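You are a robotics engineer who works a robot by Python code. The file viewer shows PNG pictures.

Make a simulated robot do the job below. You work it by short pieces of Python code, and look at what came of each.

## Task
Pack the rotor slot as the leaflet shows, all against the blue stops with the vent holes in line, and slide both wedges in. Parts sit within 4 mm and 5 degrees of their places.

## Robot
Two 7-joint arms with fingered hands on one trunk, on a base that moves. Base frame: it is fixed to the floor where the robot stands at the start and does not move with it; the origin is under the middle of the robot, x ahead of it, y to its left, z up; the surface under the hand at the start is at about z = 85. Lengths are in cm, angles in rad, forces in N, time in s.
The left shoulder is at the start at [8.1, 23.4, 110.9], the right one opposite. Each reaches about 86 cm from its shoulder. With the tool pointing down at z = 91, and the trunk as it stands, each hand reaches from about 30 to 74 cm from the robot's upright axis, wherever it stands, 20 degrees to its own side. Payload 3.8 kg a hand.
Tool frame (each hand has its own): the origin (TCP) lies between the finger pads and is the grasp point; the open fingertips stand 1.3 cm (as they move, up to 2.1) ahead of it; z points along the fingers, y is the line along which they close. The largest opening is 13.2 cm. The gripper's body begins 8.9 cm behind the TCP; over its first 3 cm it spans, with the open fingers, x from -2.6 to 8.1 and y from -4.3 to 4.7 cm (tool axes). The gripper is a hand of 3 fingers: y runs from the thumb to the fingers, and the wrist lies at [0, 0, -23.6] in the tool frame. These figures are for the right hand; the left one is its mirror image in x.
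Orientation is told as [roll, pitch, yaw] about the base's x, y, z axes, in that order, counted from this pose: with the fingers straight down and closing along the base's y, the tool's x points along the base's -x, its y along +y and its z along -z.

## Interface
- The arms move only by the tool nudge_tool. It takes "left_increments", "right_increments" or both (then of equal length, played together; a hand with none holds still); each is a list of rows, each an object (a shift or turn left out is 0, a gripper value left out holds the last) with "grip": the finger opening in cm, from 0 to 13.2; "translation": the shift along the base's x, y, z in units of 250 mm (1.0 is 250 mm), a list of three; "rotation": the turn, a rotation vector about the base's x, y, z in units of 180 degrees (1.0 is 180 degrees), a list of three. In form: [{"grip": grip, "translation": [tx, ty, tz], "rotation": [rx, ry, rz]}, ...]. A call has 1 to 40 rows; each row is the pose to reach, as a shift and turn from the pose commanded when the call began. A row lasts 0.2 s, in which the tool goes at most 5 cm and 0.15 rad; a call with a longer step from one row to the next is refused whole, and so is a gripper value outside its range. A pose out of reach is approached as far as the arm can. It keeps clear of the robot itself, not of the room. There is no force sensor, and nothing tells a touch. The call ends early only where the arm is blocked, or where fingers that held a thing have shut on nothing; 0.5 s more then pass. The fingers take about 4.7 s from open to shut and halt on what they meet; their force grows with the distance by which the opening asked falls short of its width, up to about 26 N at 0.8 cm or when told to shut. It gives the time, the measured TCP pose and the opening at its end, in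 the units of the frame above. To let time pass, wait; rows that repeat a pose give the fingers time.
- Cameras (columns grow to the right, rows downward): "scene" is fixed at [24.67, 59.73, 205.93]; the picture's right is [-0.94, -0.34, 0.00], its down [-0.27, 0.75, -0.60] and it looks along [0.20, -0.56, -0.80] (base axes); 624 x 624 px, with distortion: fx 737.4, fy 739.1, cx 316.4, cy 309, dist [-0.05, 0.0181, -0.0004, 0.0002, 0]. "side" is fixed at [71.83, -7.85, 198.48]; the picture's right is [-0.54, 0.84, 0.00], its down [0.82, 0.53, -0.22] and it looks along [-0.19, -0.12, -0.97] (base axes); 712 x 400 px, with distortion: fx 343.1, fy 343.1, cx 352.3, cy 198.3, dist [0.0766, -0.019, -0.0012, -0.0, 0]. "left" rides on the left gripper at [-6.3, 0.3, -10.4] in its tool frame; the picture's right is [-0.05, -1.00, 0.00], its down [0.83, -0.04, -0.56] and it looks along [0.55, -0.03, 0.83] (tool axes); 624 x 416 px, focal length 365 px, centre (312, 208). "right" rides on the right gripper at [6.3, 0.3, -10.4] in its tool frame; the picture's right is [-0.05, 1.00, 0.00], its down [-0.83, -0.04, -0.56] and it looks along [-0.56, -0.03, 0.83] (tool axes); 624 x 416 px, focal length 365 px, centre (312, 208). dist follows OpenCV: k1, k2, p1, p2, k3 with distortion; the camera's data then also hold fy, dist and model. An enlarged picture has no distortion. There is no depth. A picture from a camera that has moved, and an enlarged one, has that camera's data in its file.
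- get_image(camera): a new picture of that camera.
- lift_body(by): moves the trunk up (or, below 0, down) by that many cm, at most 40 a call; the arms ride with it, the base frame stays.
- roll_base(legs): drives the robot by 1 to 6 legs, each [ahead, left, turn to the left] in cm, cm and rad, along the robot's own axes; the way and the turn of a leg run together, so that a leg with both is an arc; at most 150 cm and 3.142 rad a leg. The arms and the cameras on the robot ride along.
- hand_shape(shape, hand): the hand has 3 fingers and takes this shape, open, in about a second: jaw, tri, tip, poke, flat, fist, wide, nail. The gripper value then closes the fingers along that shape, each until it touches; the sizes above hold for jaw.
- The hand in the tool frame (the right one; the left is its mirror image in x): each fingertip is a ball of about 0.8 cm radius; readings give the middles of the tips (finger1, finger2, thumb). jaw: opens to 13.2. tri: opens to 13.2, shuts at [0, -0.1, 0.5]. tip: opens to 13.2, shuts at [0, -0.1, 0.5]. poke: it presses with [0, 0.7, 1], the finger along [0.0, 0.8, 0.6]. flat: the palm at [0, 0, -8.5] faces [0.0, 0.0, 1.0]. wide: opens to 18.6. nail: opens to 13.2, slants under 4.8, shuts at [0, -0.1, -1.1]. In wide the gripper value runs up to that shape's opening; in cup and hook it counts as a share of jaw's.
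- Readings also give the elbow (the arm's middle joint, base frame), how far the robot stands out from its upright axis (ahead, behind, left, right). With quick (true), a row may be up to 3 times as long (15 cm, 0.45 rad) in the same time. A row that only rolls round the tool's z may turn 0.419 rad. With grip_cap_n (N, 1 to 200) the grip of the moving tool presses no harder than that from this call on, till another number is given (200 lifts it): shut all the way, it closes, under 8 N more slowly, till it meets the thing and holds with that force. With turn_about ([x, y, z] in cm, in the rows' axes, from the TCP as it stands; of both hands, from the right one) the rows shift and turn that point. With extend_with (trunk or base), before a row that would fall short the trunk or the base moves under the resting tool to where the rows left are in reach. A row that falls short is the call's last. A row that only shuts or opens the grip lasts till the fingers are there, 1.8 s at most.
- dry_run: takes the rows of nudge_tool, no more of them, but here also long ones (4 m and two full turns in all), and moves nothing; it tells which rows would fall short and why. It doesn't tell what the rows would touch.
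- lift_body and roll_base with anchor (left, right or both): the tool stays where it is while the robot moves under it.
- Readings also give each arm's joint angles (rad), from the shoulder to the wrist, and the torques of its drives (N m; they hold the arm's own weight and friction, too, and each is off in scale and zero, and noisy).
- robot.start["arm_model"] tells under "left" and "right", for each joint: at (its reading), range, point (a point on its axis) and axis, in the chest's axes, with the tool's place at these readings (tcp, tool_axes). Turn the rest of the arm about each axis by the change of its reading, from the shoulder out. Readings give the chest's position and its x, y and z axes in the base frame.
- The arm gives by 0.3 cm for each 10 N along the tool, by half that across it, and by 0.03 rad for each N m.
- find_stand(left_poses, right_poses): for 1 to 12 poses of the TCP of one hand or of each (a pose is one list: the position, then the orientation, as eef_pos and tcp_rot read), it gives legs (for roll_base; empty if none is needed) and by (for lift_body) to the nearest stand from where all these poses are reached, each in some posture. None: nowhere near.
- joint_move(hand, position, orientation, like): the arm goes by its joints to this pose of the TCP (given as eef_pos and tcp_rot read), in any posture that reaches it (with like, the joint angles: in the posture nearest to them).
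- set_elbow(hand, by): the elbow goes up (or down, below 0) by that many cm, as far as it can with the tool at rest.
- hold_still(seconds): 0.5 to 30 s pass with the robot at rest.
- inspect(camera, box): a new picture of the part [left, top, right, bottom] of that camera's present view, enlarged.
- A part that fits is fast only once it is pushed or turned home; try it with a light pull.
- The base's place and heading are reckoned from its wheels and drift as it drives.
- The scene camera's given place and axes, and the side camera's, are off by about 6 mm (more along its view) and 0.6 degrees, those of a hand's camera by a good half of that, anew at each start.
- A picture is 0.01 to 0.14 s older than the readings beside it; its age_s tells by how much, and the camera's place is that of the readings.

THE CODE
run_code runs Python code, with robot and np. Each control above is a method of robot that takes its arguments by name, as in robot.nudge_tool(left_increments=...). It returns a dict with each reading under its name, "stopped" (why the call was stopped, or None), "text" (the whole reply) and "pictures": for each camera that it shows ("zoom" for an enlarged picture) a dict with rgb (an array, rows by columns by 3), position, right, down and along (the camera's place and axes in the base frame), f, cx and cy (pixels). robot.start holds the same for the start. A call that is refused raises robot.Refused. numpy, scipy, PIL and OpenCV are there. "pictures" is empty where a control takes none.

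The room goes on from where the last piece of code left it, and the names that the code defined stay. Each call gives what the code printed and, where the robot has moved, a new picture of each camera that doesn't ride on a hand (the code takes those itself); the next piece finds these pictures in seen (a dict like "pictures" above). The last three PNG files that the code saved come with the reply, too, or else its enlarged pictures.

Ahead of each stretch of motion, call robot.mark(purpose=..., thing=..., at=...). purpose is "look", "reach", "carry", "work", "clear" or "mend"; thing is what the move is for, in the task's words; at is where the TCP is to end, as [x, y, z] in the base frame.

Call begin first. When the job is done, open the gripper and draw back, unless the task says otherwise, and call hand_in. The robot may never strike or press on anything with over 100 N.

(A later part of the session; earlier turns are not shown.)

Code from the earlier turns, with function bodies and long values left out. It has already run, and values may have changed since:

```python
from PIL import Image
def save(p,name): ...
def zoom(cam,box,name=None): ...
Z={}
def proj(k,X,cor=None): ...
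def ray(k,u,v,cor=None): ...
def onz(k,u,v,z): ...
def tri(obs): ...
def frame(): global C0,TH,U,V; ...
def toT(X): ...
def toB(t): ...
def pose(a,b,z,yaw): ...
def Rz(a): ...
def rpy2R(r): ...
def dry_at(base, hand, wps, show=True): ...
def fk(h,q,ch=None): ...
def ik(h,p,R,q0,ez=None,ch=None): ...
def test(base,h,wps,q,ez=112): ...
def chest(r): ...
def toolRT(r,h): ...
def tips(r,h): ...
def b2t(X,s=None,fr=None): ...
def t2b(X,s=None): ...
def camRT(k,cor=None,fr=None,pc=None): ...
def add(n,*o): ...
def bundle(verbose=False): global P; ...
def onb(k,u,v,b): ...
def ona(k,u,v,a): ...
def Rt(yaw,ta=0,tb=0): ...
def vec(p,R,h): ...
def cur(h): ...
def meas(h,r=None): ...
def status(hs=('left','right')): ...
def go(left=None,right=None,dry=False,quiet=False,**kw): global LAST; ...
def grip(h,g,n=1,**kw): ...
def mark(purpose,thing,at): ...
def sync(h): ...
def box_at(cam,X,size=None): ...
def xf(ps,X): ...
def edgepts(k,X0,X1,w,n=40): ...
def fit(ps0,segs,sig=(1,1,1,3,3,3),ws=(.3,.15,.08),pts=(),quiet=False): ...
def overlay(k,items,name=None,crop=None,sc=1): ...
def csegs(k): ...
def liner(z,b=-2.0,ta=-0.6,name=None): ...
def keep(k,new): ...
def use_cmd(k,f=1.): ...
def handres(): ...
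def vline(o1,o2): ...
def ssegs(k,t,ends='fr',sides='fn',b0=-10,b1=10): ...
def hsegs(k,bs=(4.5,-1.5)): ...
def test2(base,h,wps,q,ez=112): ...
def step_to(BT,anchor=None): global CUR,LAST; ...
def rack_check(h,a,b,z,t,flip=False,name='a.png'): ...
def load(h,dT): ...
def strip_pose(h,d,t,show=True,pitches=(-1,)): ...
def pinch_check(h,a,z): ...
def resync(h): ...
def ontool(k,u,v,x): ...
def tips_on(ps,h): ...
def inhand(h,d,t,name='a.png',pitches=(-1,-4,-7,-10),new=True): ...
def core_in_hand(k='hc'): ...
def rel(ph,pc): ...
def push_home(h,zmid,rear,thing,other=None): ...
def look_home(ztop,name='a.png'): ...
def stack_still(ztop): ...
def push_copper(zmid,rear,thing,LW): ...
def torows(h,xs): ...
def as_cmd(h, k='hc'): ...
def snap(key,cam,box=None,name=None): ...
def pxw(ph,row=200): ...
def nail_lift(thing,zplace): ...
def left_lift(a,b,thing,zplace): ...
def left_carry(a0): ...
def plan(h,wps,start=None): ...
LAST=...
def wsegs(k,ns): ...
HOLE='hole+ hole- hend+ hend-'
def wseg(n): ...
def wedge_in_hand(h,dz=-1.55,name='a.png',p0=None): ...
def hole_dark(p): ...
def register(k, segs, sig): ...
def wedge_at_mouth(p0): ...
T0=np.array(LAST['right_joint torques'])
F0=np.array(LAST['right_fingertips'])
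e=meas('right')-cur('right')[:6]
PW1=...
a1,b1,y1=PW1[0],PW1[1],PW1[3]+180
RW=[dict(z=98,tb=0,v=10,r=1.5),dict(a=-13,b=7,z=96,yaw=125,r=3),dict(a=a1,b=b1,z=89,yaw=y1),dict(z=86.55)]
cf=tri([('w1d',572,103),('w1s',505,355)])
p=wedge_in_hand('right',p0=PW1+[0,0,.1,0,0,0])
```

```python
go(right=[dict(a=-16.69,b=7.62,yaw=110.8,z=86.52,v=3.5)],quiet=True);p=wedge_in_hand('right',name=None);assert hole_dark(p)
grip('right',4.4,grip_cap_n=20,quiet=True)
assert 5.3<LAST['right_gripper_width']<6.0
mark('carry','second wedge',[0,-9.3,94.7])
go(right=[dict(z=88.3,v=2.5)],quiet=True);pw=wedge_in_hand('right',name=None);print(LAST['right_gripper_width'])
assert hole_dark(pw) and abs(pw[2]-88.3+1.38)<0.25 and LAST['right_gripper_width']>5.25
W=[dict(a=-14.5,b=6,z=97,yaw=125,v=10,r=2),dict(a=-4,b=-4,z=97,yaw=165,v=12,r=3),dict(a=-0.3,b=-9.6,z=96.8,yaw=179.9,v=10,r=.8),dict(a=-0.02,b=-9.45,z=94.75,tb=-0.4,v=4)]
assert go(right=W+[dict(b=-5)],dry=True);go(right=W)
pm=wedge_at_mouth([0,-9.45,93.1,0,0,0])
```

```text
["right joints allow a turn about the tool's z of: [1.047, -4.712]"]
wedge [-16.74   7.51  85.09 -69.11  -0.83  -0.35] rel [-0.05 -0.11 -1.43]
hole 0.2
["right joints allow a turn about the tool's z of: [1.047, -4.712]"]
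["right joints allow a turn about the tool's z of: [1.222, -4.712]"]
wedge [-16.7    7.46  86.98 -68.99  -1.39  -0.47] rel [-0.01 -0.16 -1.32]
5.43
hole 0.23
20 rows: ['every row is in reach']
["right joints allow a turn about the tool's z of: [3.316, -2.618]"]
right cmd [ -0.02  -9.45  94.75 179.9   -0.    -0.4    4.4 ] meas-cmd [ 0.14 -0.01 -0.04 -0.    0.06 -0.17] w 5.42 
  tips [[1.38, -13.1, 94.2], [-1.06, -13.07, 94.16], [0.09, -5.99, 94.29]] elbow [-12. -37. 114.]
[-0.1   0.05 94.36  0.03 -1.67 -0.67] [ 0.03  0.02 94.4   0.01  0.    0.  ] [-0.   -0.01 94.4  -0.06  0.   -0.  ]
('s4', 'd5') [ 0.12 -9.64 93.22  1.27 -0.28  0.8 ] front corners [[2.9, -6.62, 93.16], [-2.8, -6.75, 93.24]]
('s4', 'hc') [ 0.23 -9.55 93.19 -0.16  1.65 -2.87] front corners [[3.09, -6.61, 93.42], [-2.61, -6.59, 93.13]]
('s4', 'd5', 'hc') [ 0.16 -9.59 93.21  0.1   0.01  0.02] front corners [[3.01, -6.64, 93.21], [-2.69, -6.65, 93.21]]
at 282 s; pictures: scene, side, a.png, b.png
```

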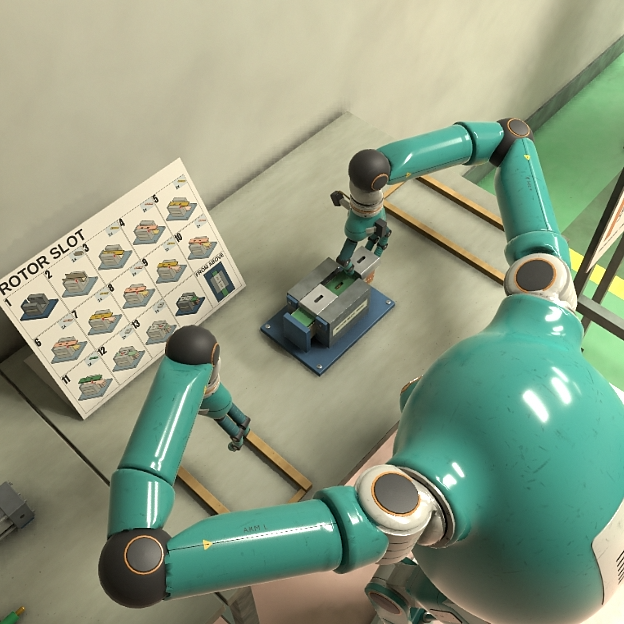

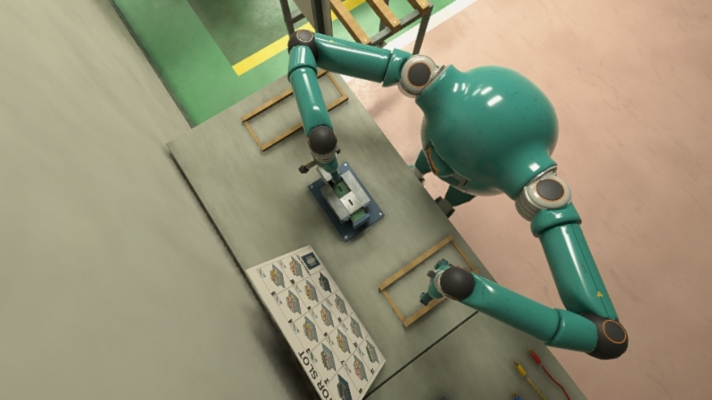

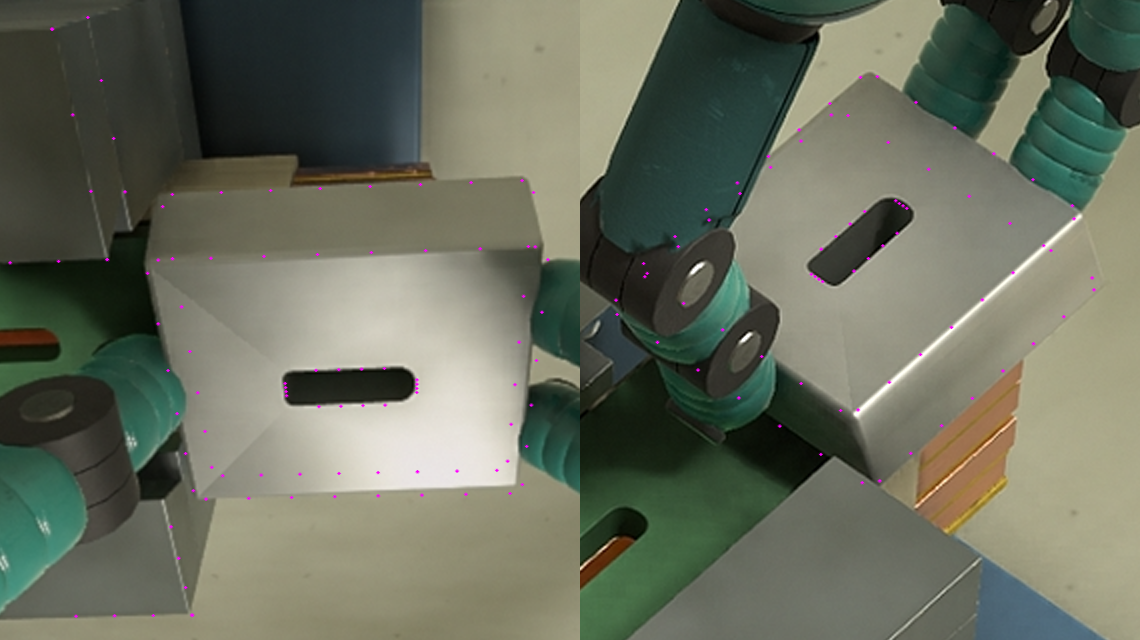

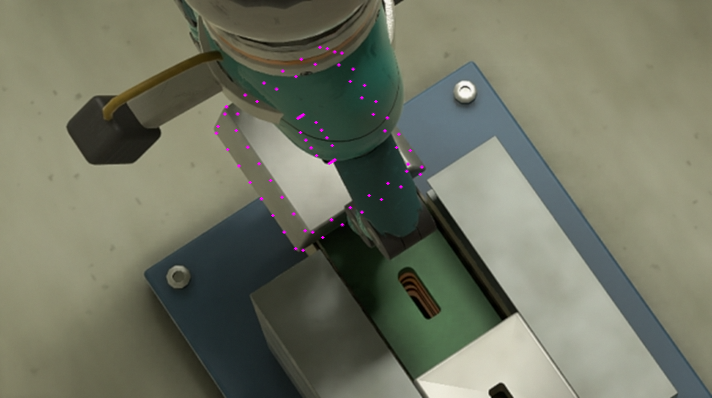

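```python
c=cur('right');go(right=[dict(a=c[0]-0.12,b=c[1]+0.4,z=c[2]-0.11,yaw=c[3]-0.3,v=1.5)],quiet=True)
pm=wedge_at_mouth([0,-9.2,93.1,0,0,0])
```

```text
["right joints allow a turn about the tool's z of: [3.316, -2.618]"]
[-0.03  0.   94.35 -0.11 -1.62 -0.56] [ 0.03  0.02 94.4   0.01  0.    0.  ] [-0.   -0.01 94.4  -0.05  0.   -0.  ]
('s4', 'd5') [-0.04 -9.18 93.1   1.1  -0.22  0.94] front corners [[2.75, -6.18, 93.04], [-2.95, -6.29, 93.13]]
('s4', 'hc') [ 0.01 -9.13 93.11 -0.28  0.06 -0.39] front corners [[2.87, -6.19, 93.13], [-2.83, -6.17, 93.09]]
('s4', 'd5', 'hc') [ 0.   -9.13 93.11  0.03  0.16 -0.16] front corners [[2.85, -6.18, 93.13], [-2.85, -6.18, 93.11]]
at 283 s; pictures: scene, side, a.png, b.png
```

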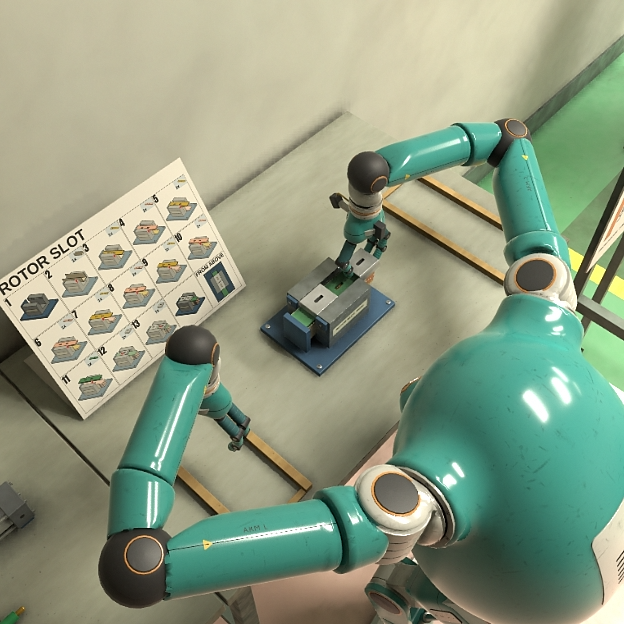

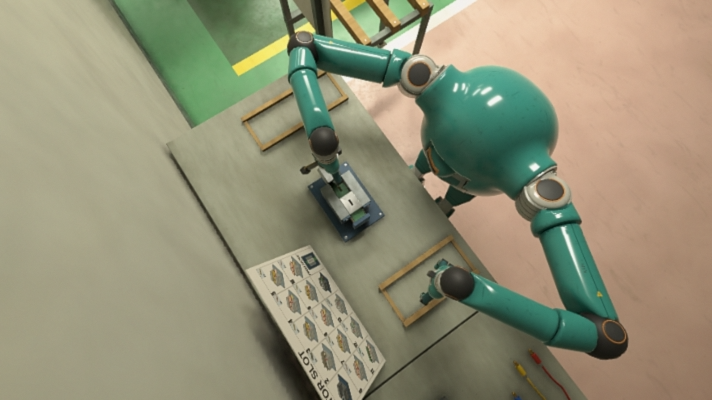

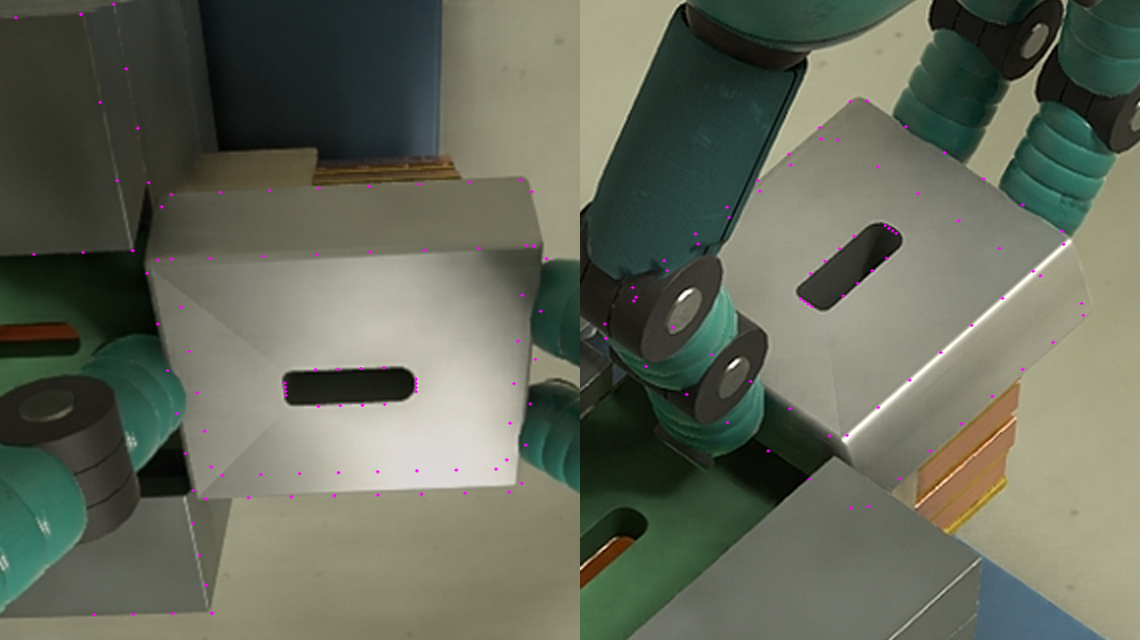

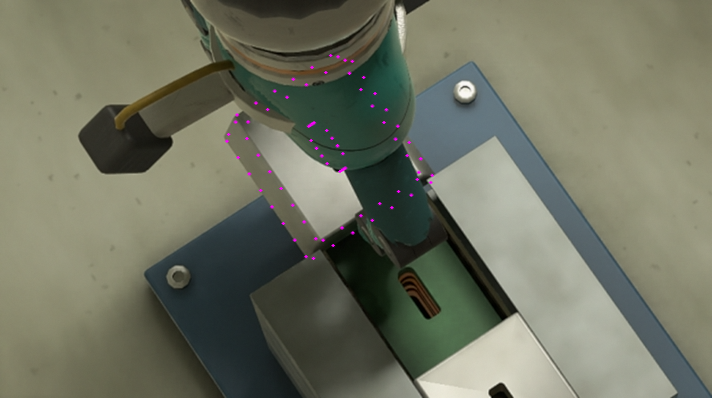

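```python
mark('work','second wedge',[0,-2.55,95.5])
c=cur('right');T0=np.array(LAST['right_joint torques']);F0=np.array(LAST['right_fingertips'])
go(right=[dict(b=c[1]+0.6,v=0.9)],quiet=True);e=meas('right')-cur('right')[:6];dT=np.array(LAST['right_joint torques'])-T0;dF=np.abs(np.array(LAST['right_fingertips'])-F0).max();print(e,dT,dF)
snap('s4','scene',box_at('scene',[0,-7,94]));p=fit(pm+[0,.5,0,0,0,0],wsegs('s4',HOLE+' tend- tend+'),sig=(1,1,.001,.001,.001,.001),ws=(.4,.2,.08),quiet=True);print(p)
if dF<0.12 and abs(dT[5])<0.6 and p[1]>pm[1]+0.45:
    go(right=[dict(b=-5.35,z=c[2]-0.04,v=2.5)]);print(np.array(LAST['right_joint torques'])-T0)
snap('hc','right',name='a.png');snap('s4','scene',box_at('scene',[0,-3,94]),'b.png')
```

```text
["right joints allow a turn about the tool's z of: [3.316, -2.618]"]
[ 0.13 -0.04 -0.04  0.3   0.06 -0.06] [-0.03 -0.07  0.3   0.21  0.35 -0.16  0.02] 0.0
[ 0.02 -8.53 93.11  0.03  0.16 -0.16]
["right joints allow a turn about the tool's z of: [3.142, -2.793]"]
right cmd [ -0.14  -5.35  94.6  179.6   -0.    -0.4    4.4 ] meas-cmd [ 0.01  0.06 -0.02  0.12  0.05 -0.17] w 5.42 
  tips [[1.12, -8.94, 94.07], [-1.32, -8.91, 94.03], [-0.15, -1.82, 94.16]] elbow [ -9. -34. 113.]
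[ 0.35 -0.37 -0.07  0.67  0.27 -0.15  0.04]
at 286 s; pictures: scene, side, a.png, b.png
```

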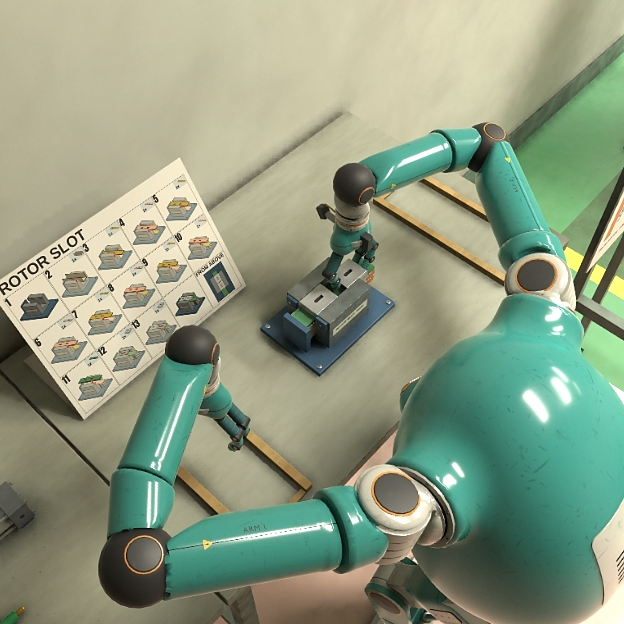

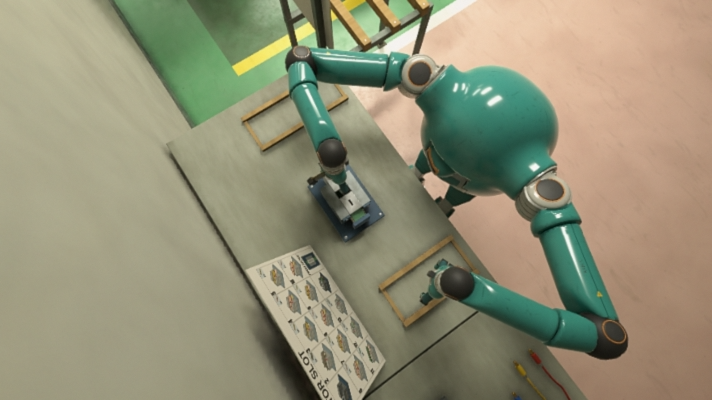

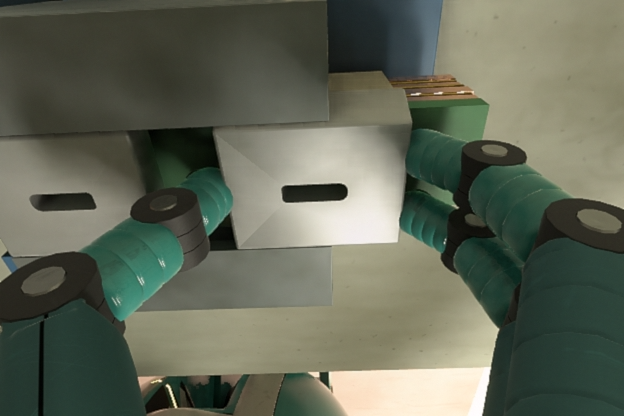

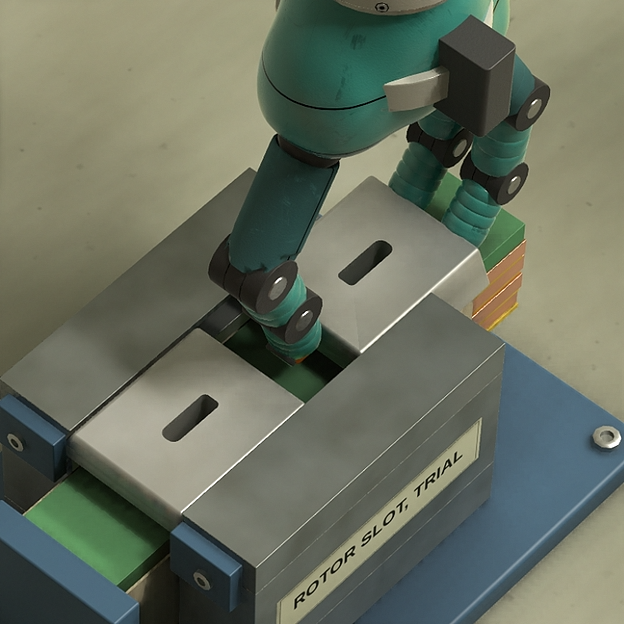

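```python
grip('right',6.6);ft=np.array(LAST['right_fingertips']);print(ft)
fo=Rt(179.9,14,0)@ft[:2].mean(0);print(fo)
W=[dict(a=-0.02-fo[0],b=-9.3-fo[1],z=94.08-fo[2],ta=14,tb=0,yaw=179.9,w=18),dict(b=-7.0-fo[1],v=2.5),dict(b=-6.38-fo[1],v=1)]
assert go(right=W,dry=True);go(right=W);print(LAST['right_joint torques'],np.array(LAST['right_fingertips'])-ft)
snap('hc','right',name='a.png');snap('s4','scene',box_at('scene',[0,-1,94]),'b.png');snap('d5','side',box_at('side',[0,1,94],.7),'c.png')
```

```text
["right joints allow a turn about the tool's z of: [3.142, -2.793]"]
right cmd [ -0.14  -5.35  94.6  179.6   -0.    -0.4    6.6 ] meas-cmd [-0.03  0.06  0.02  0.35  0.06 -0.29] w 6.47 
  tips [[0.99, -9.22, 94.1], [-1.35, -9.26, 94.1], [-0.14, -1.19, 94.25]] elbow [ -9. -34. 113.]
[[ 1.16  3.93  0.53]
 [-1.18  3.97  0.5 ]
 [ 0.02 -4.1   0.37]]
[-0.02 -3.71 -1.46]
14 rows: ['every row is in reach']
["right joints allow a turn about the tool's z of: [3.316, -2.793]"]
right cmd [ -0.    -2.67  95.54 179.9   14.     0.     6.6 ] meas-cmd [-0.03 -0.02 -0.07 -0.25 -0.02 -0.21] w 6.55 
  tips [[1.2, -6.52, 94.06], [-1.25, -6.59, 94.07], [-0.08, 1.41, 96.1]] elbow [-10. -36. 112.]
[10.03, 4.53, 6.55, -1.32, 0.05, -0.42, -0.06] [[ 0.09  0.11 -0.08]
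 [-0.02  0.15 -0.09]
 [-0.1  -0.04  0.01]]
at 290 s; pictures: scene, side, a.png, b.png, c.png
```

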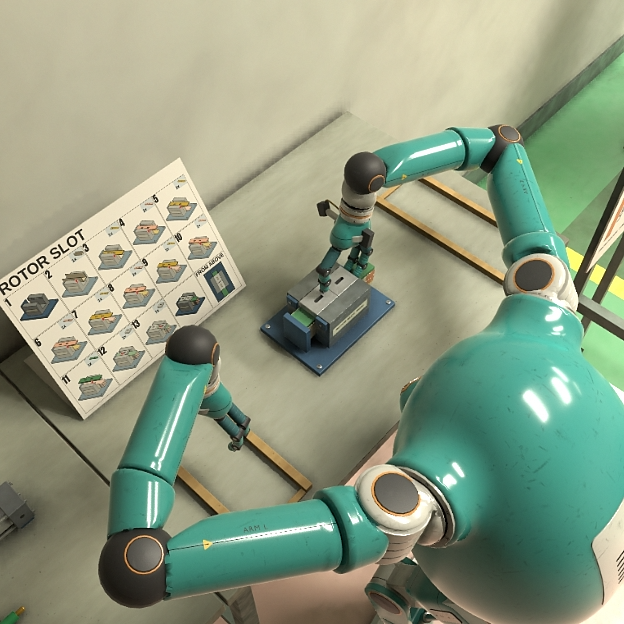

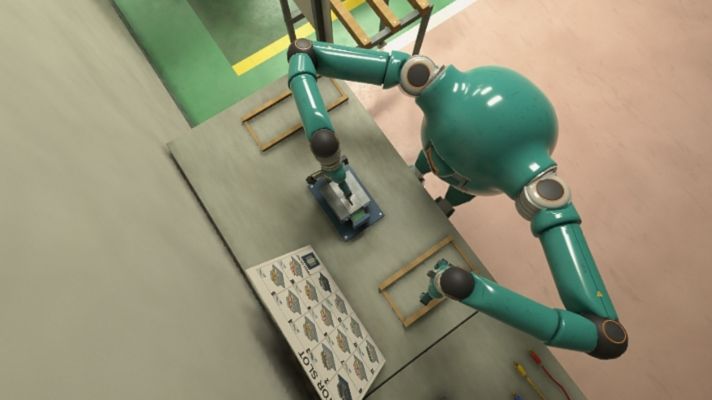

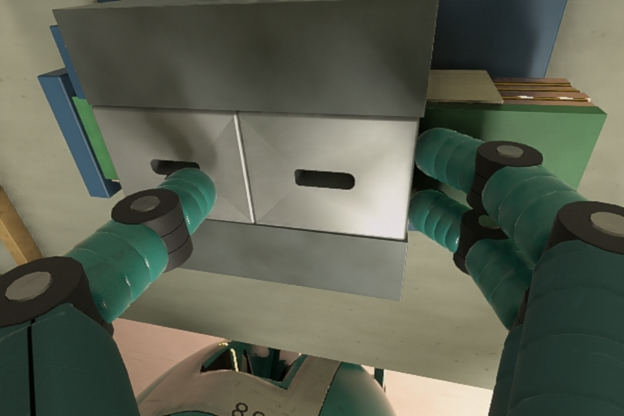

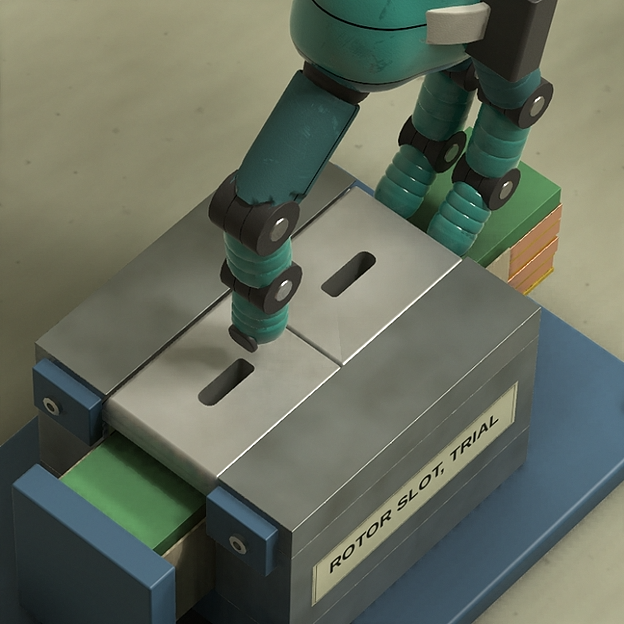

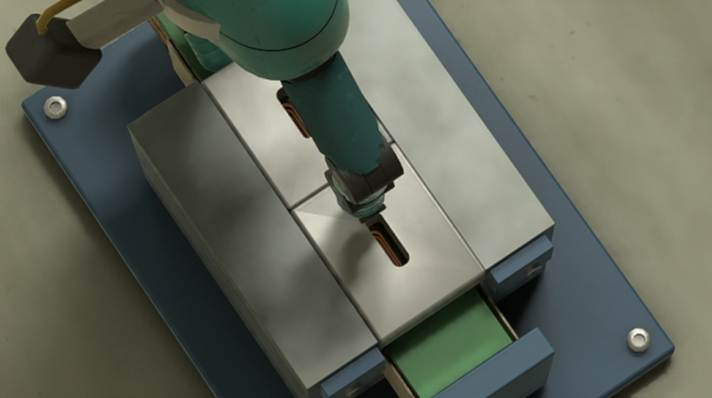

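```python
mark('clear','second wedge',[1,-24,103])
W=[dict(b=-3.8,z=96.5,v=5,r=.6),dict(b=-6,z=101,ta=8,v=12,r=2),dict(a=1,b=-24,z=103,ta=0,g=10)]
assert go(right=W,dry=True);go(right=W)
snap('s4','scene',box_at('scene',[0,-1,92]),'a.png');snap('d5','side',box_at('side',[0,-1,93],.95),'b.png')
for b in(3.05,-2.85): print('wedge',fit([0,b,93,0,0,0],wsegs('s4',HOLE)+wsegs('d5',HOLE),sig=(1,1,1,2,.01,.01),ws=(.25,.12,.06),quiet=True))
sg=[(k,a,b) for k in('s4','d5') for a,b in [((2,-10,0),(2,-7.5,0)),((-2,-10,0),(2,-10,0))]]
print('green',fit([0,-1.5,92.75,0,0,0],sg,sig=(1,1,.001,.01,.01,.01),ws=(.25,.12,.07),quiet=True))
print('racks',)
for k0,box in(('yel',[215,55,395,160]),):
    snap('chk','side',box);Image.fromarray(((Z[k0]['rgb'].astype(float)+Z['chk']['rgb'])/2).astype(np.uint8)).save('c.png')
```

```text
12 rows: ['every row is in reach']
["right joints allow a turn about the tool's z of: [3.665, -2.269]"]
right cmd [  1.  -24.  103.  179.9  -0.    0.   10. ] meas-cmd [ 0.    0.06  0.03 -0.01 -0.06 -0.11] w 9.8 
  tips [[2.26, -29.73, 102.47], [-0.13, -29.75, 102.57], [1.0, -18.06, 102.59]] elbow [-21. -42. 118.]
wedge [-0.07  3.04 92.99  0.09 -0.    0.  ]
wedge [-0.03 -2.91 92.98  0.04 -0.    0.  ]
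green [ 0.06 -1.43 92.75 -0.    0.    0.  ]
racks
at 293 s; pictures: scene, side, a.png, b.png, c.png
```

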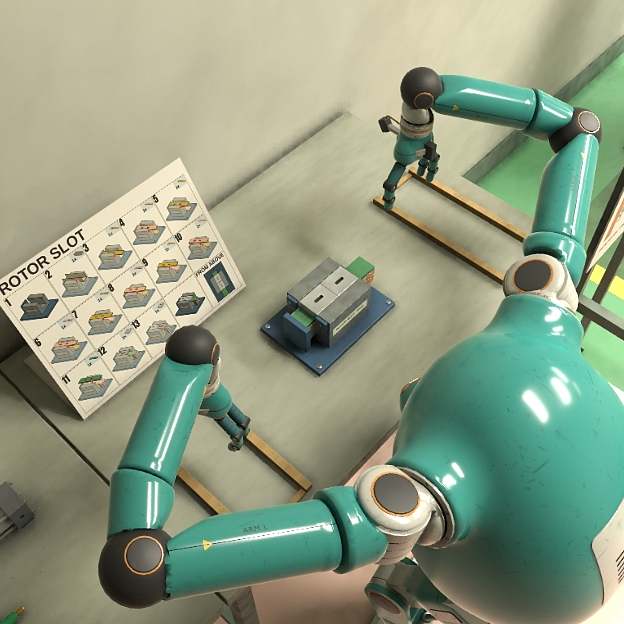

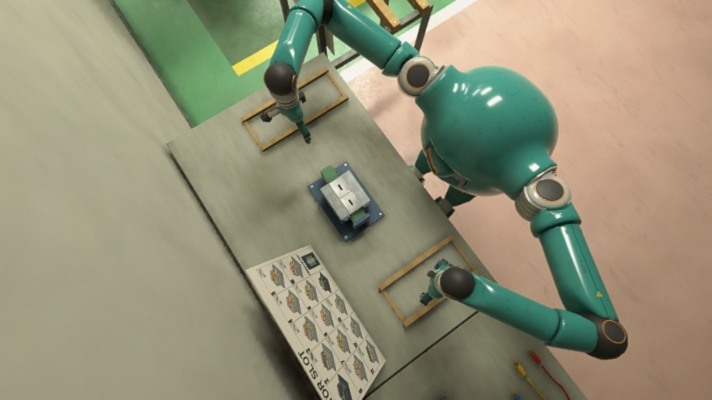

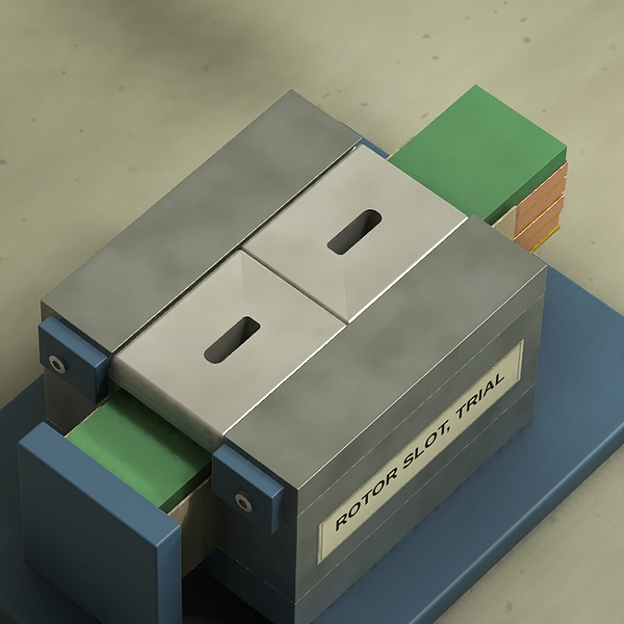

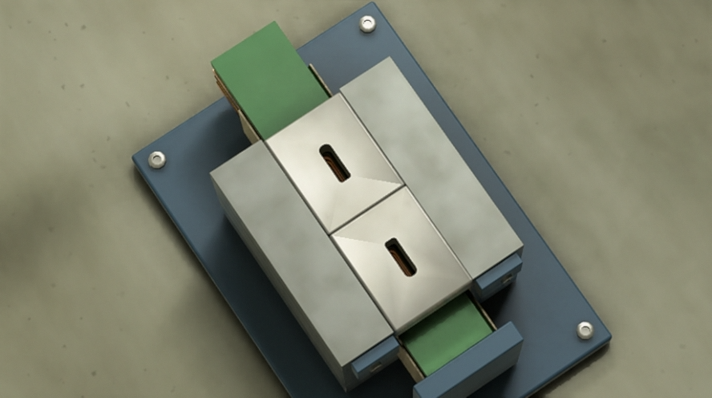

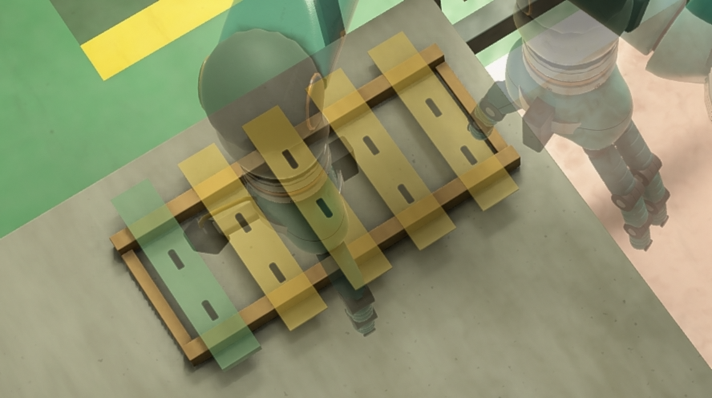

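Request:
hand_in()

```text
Handed in.
```

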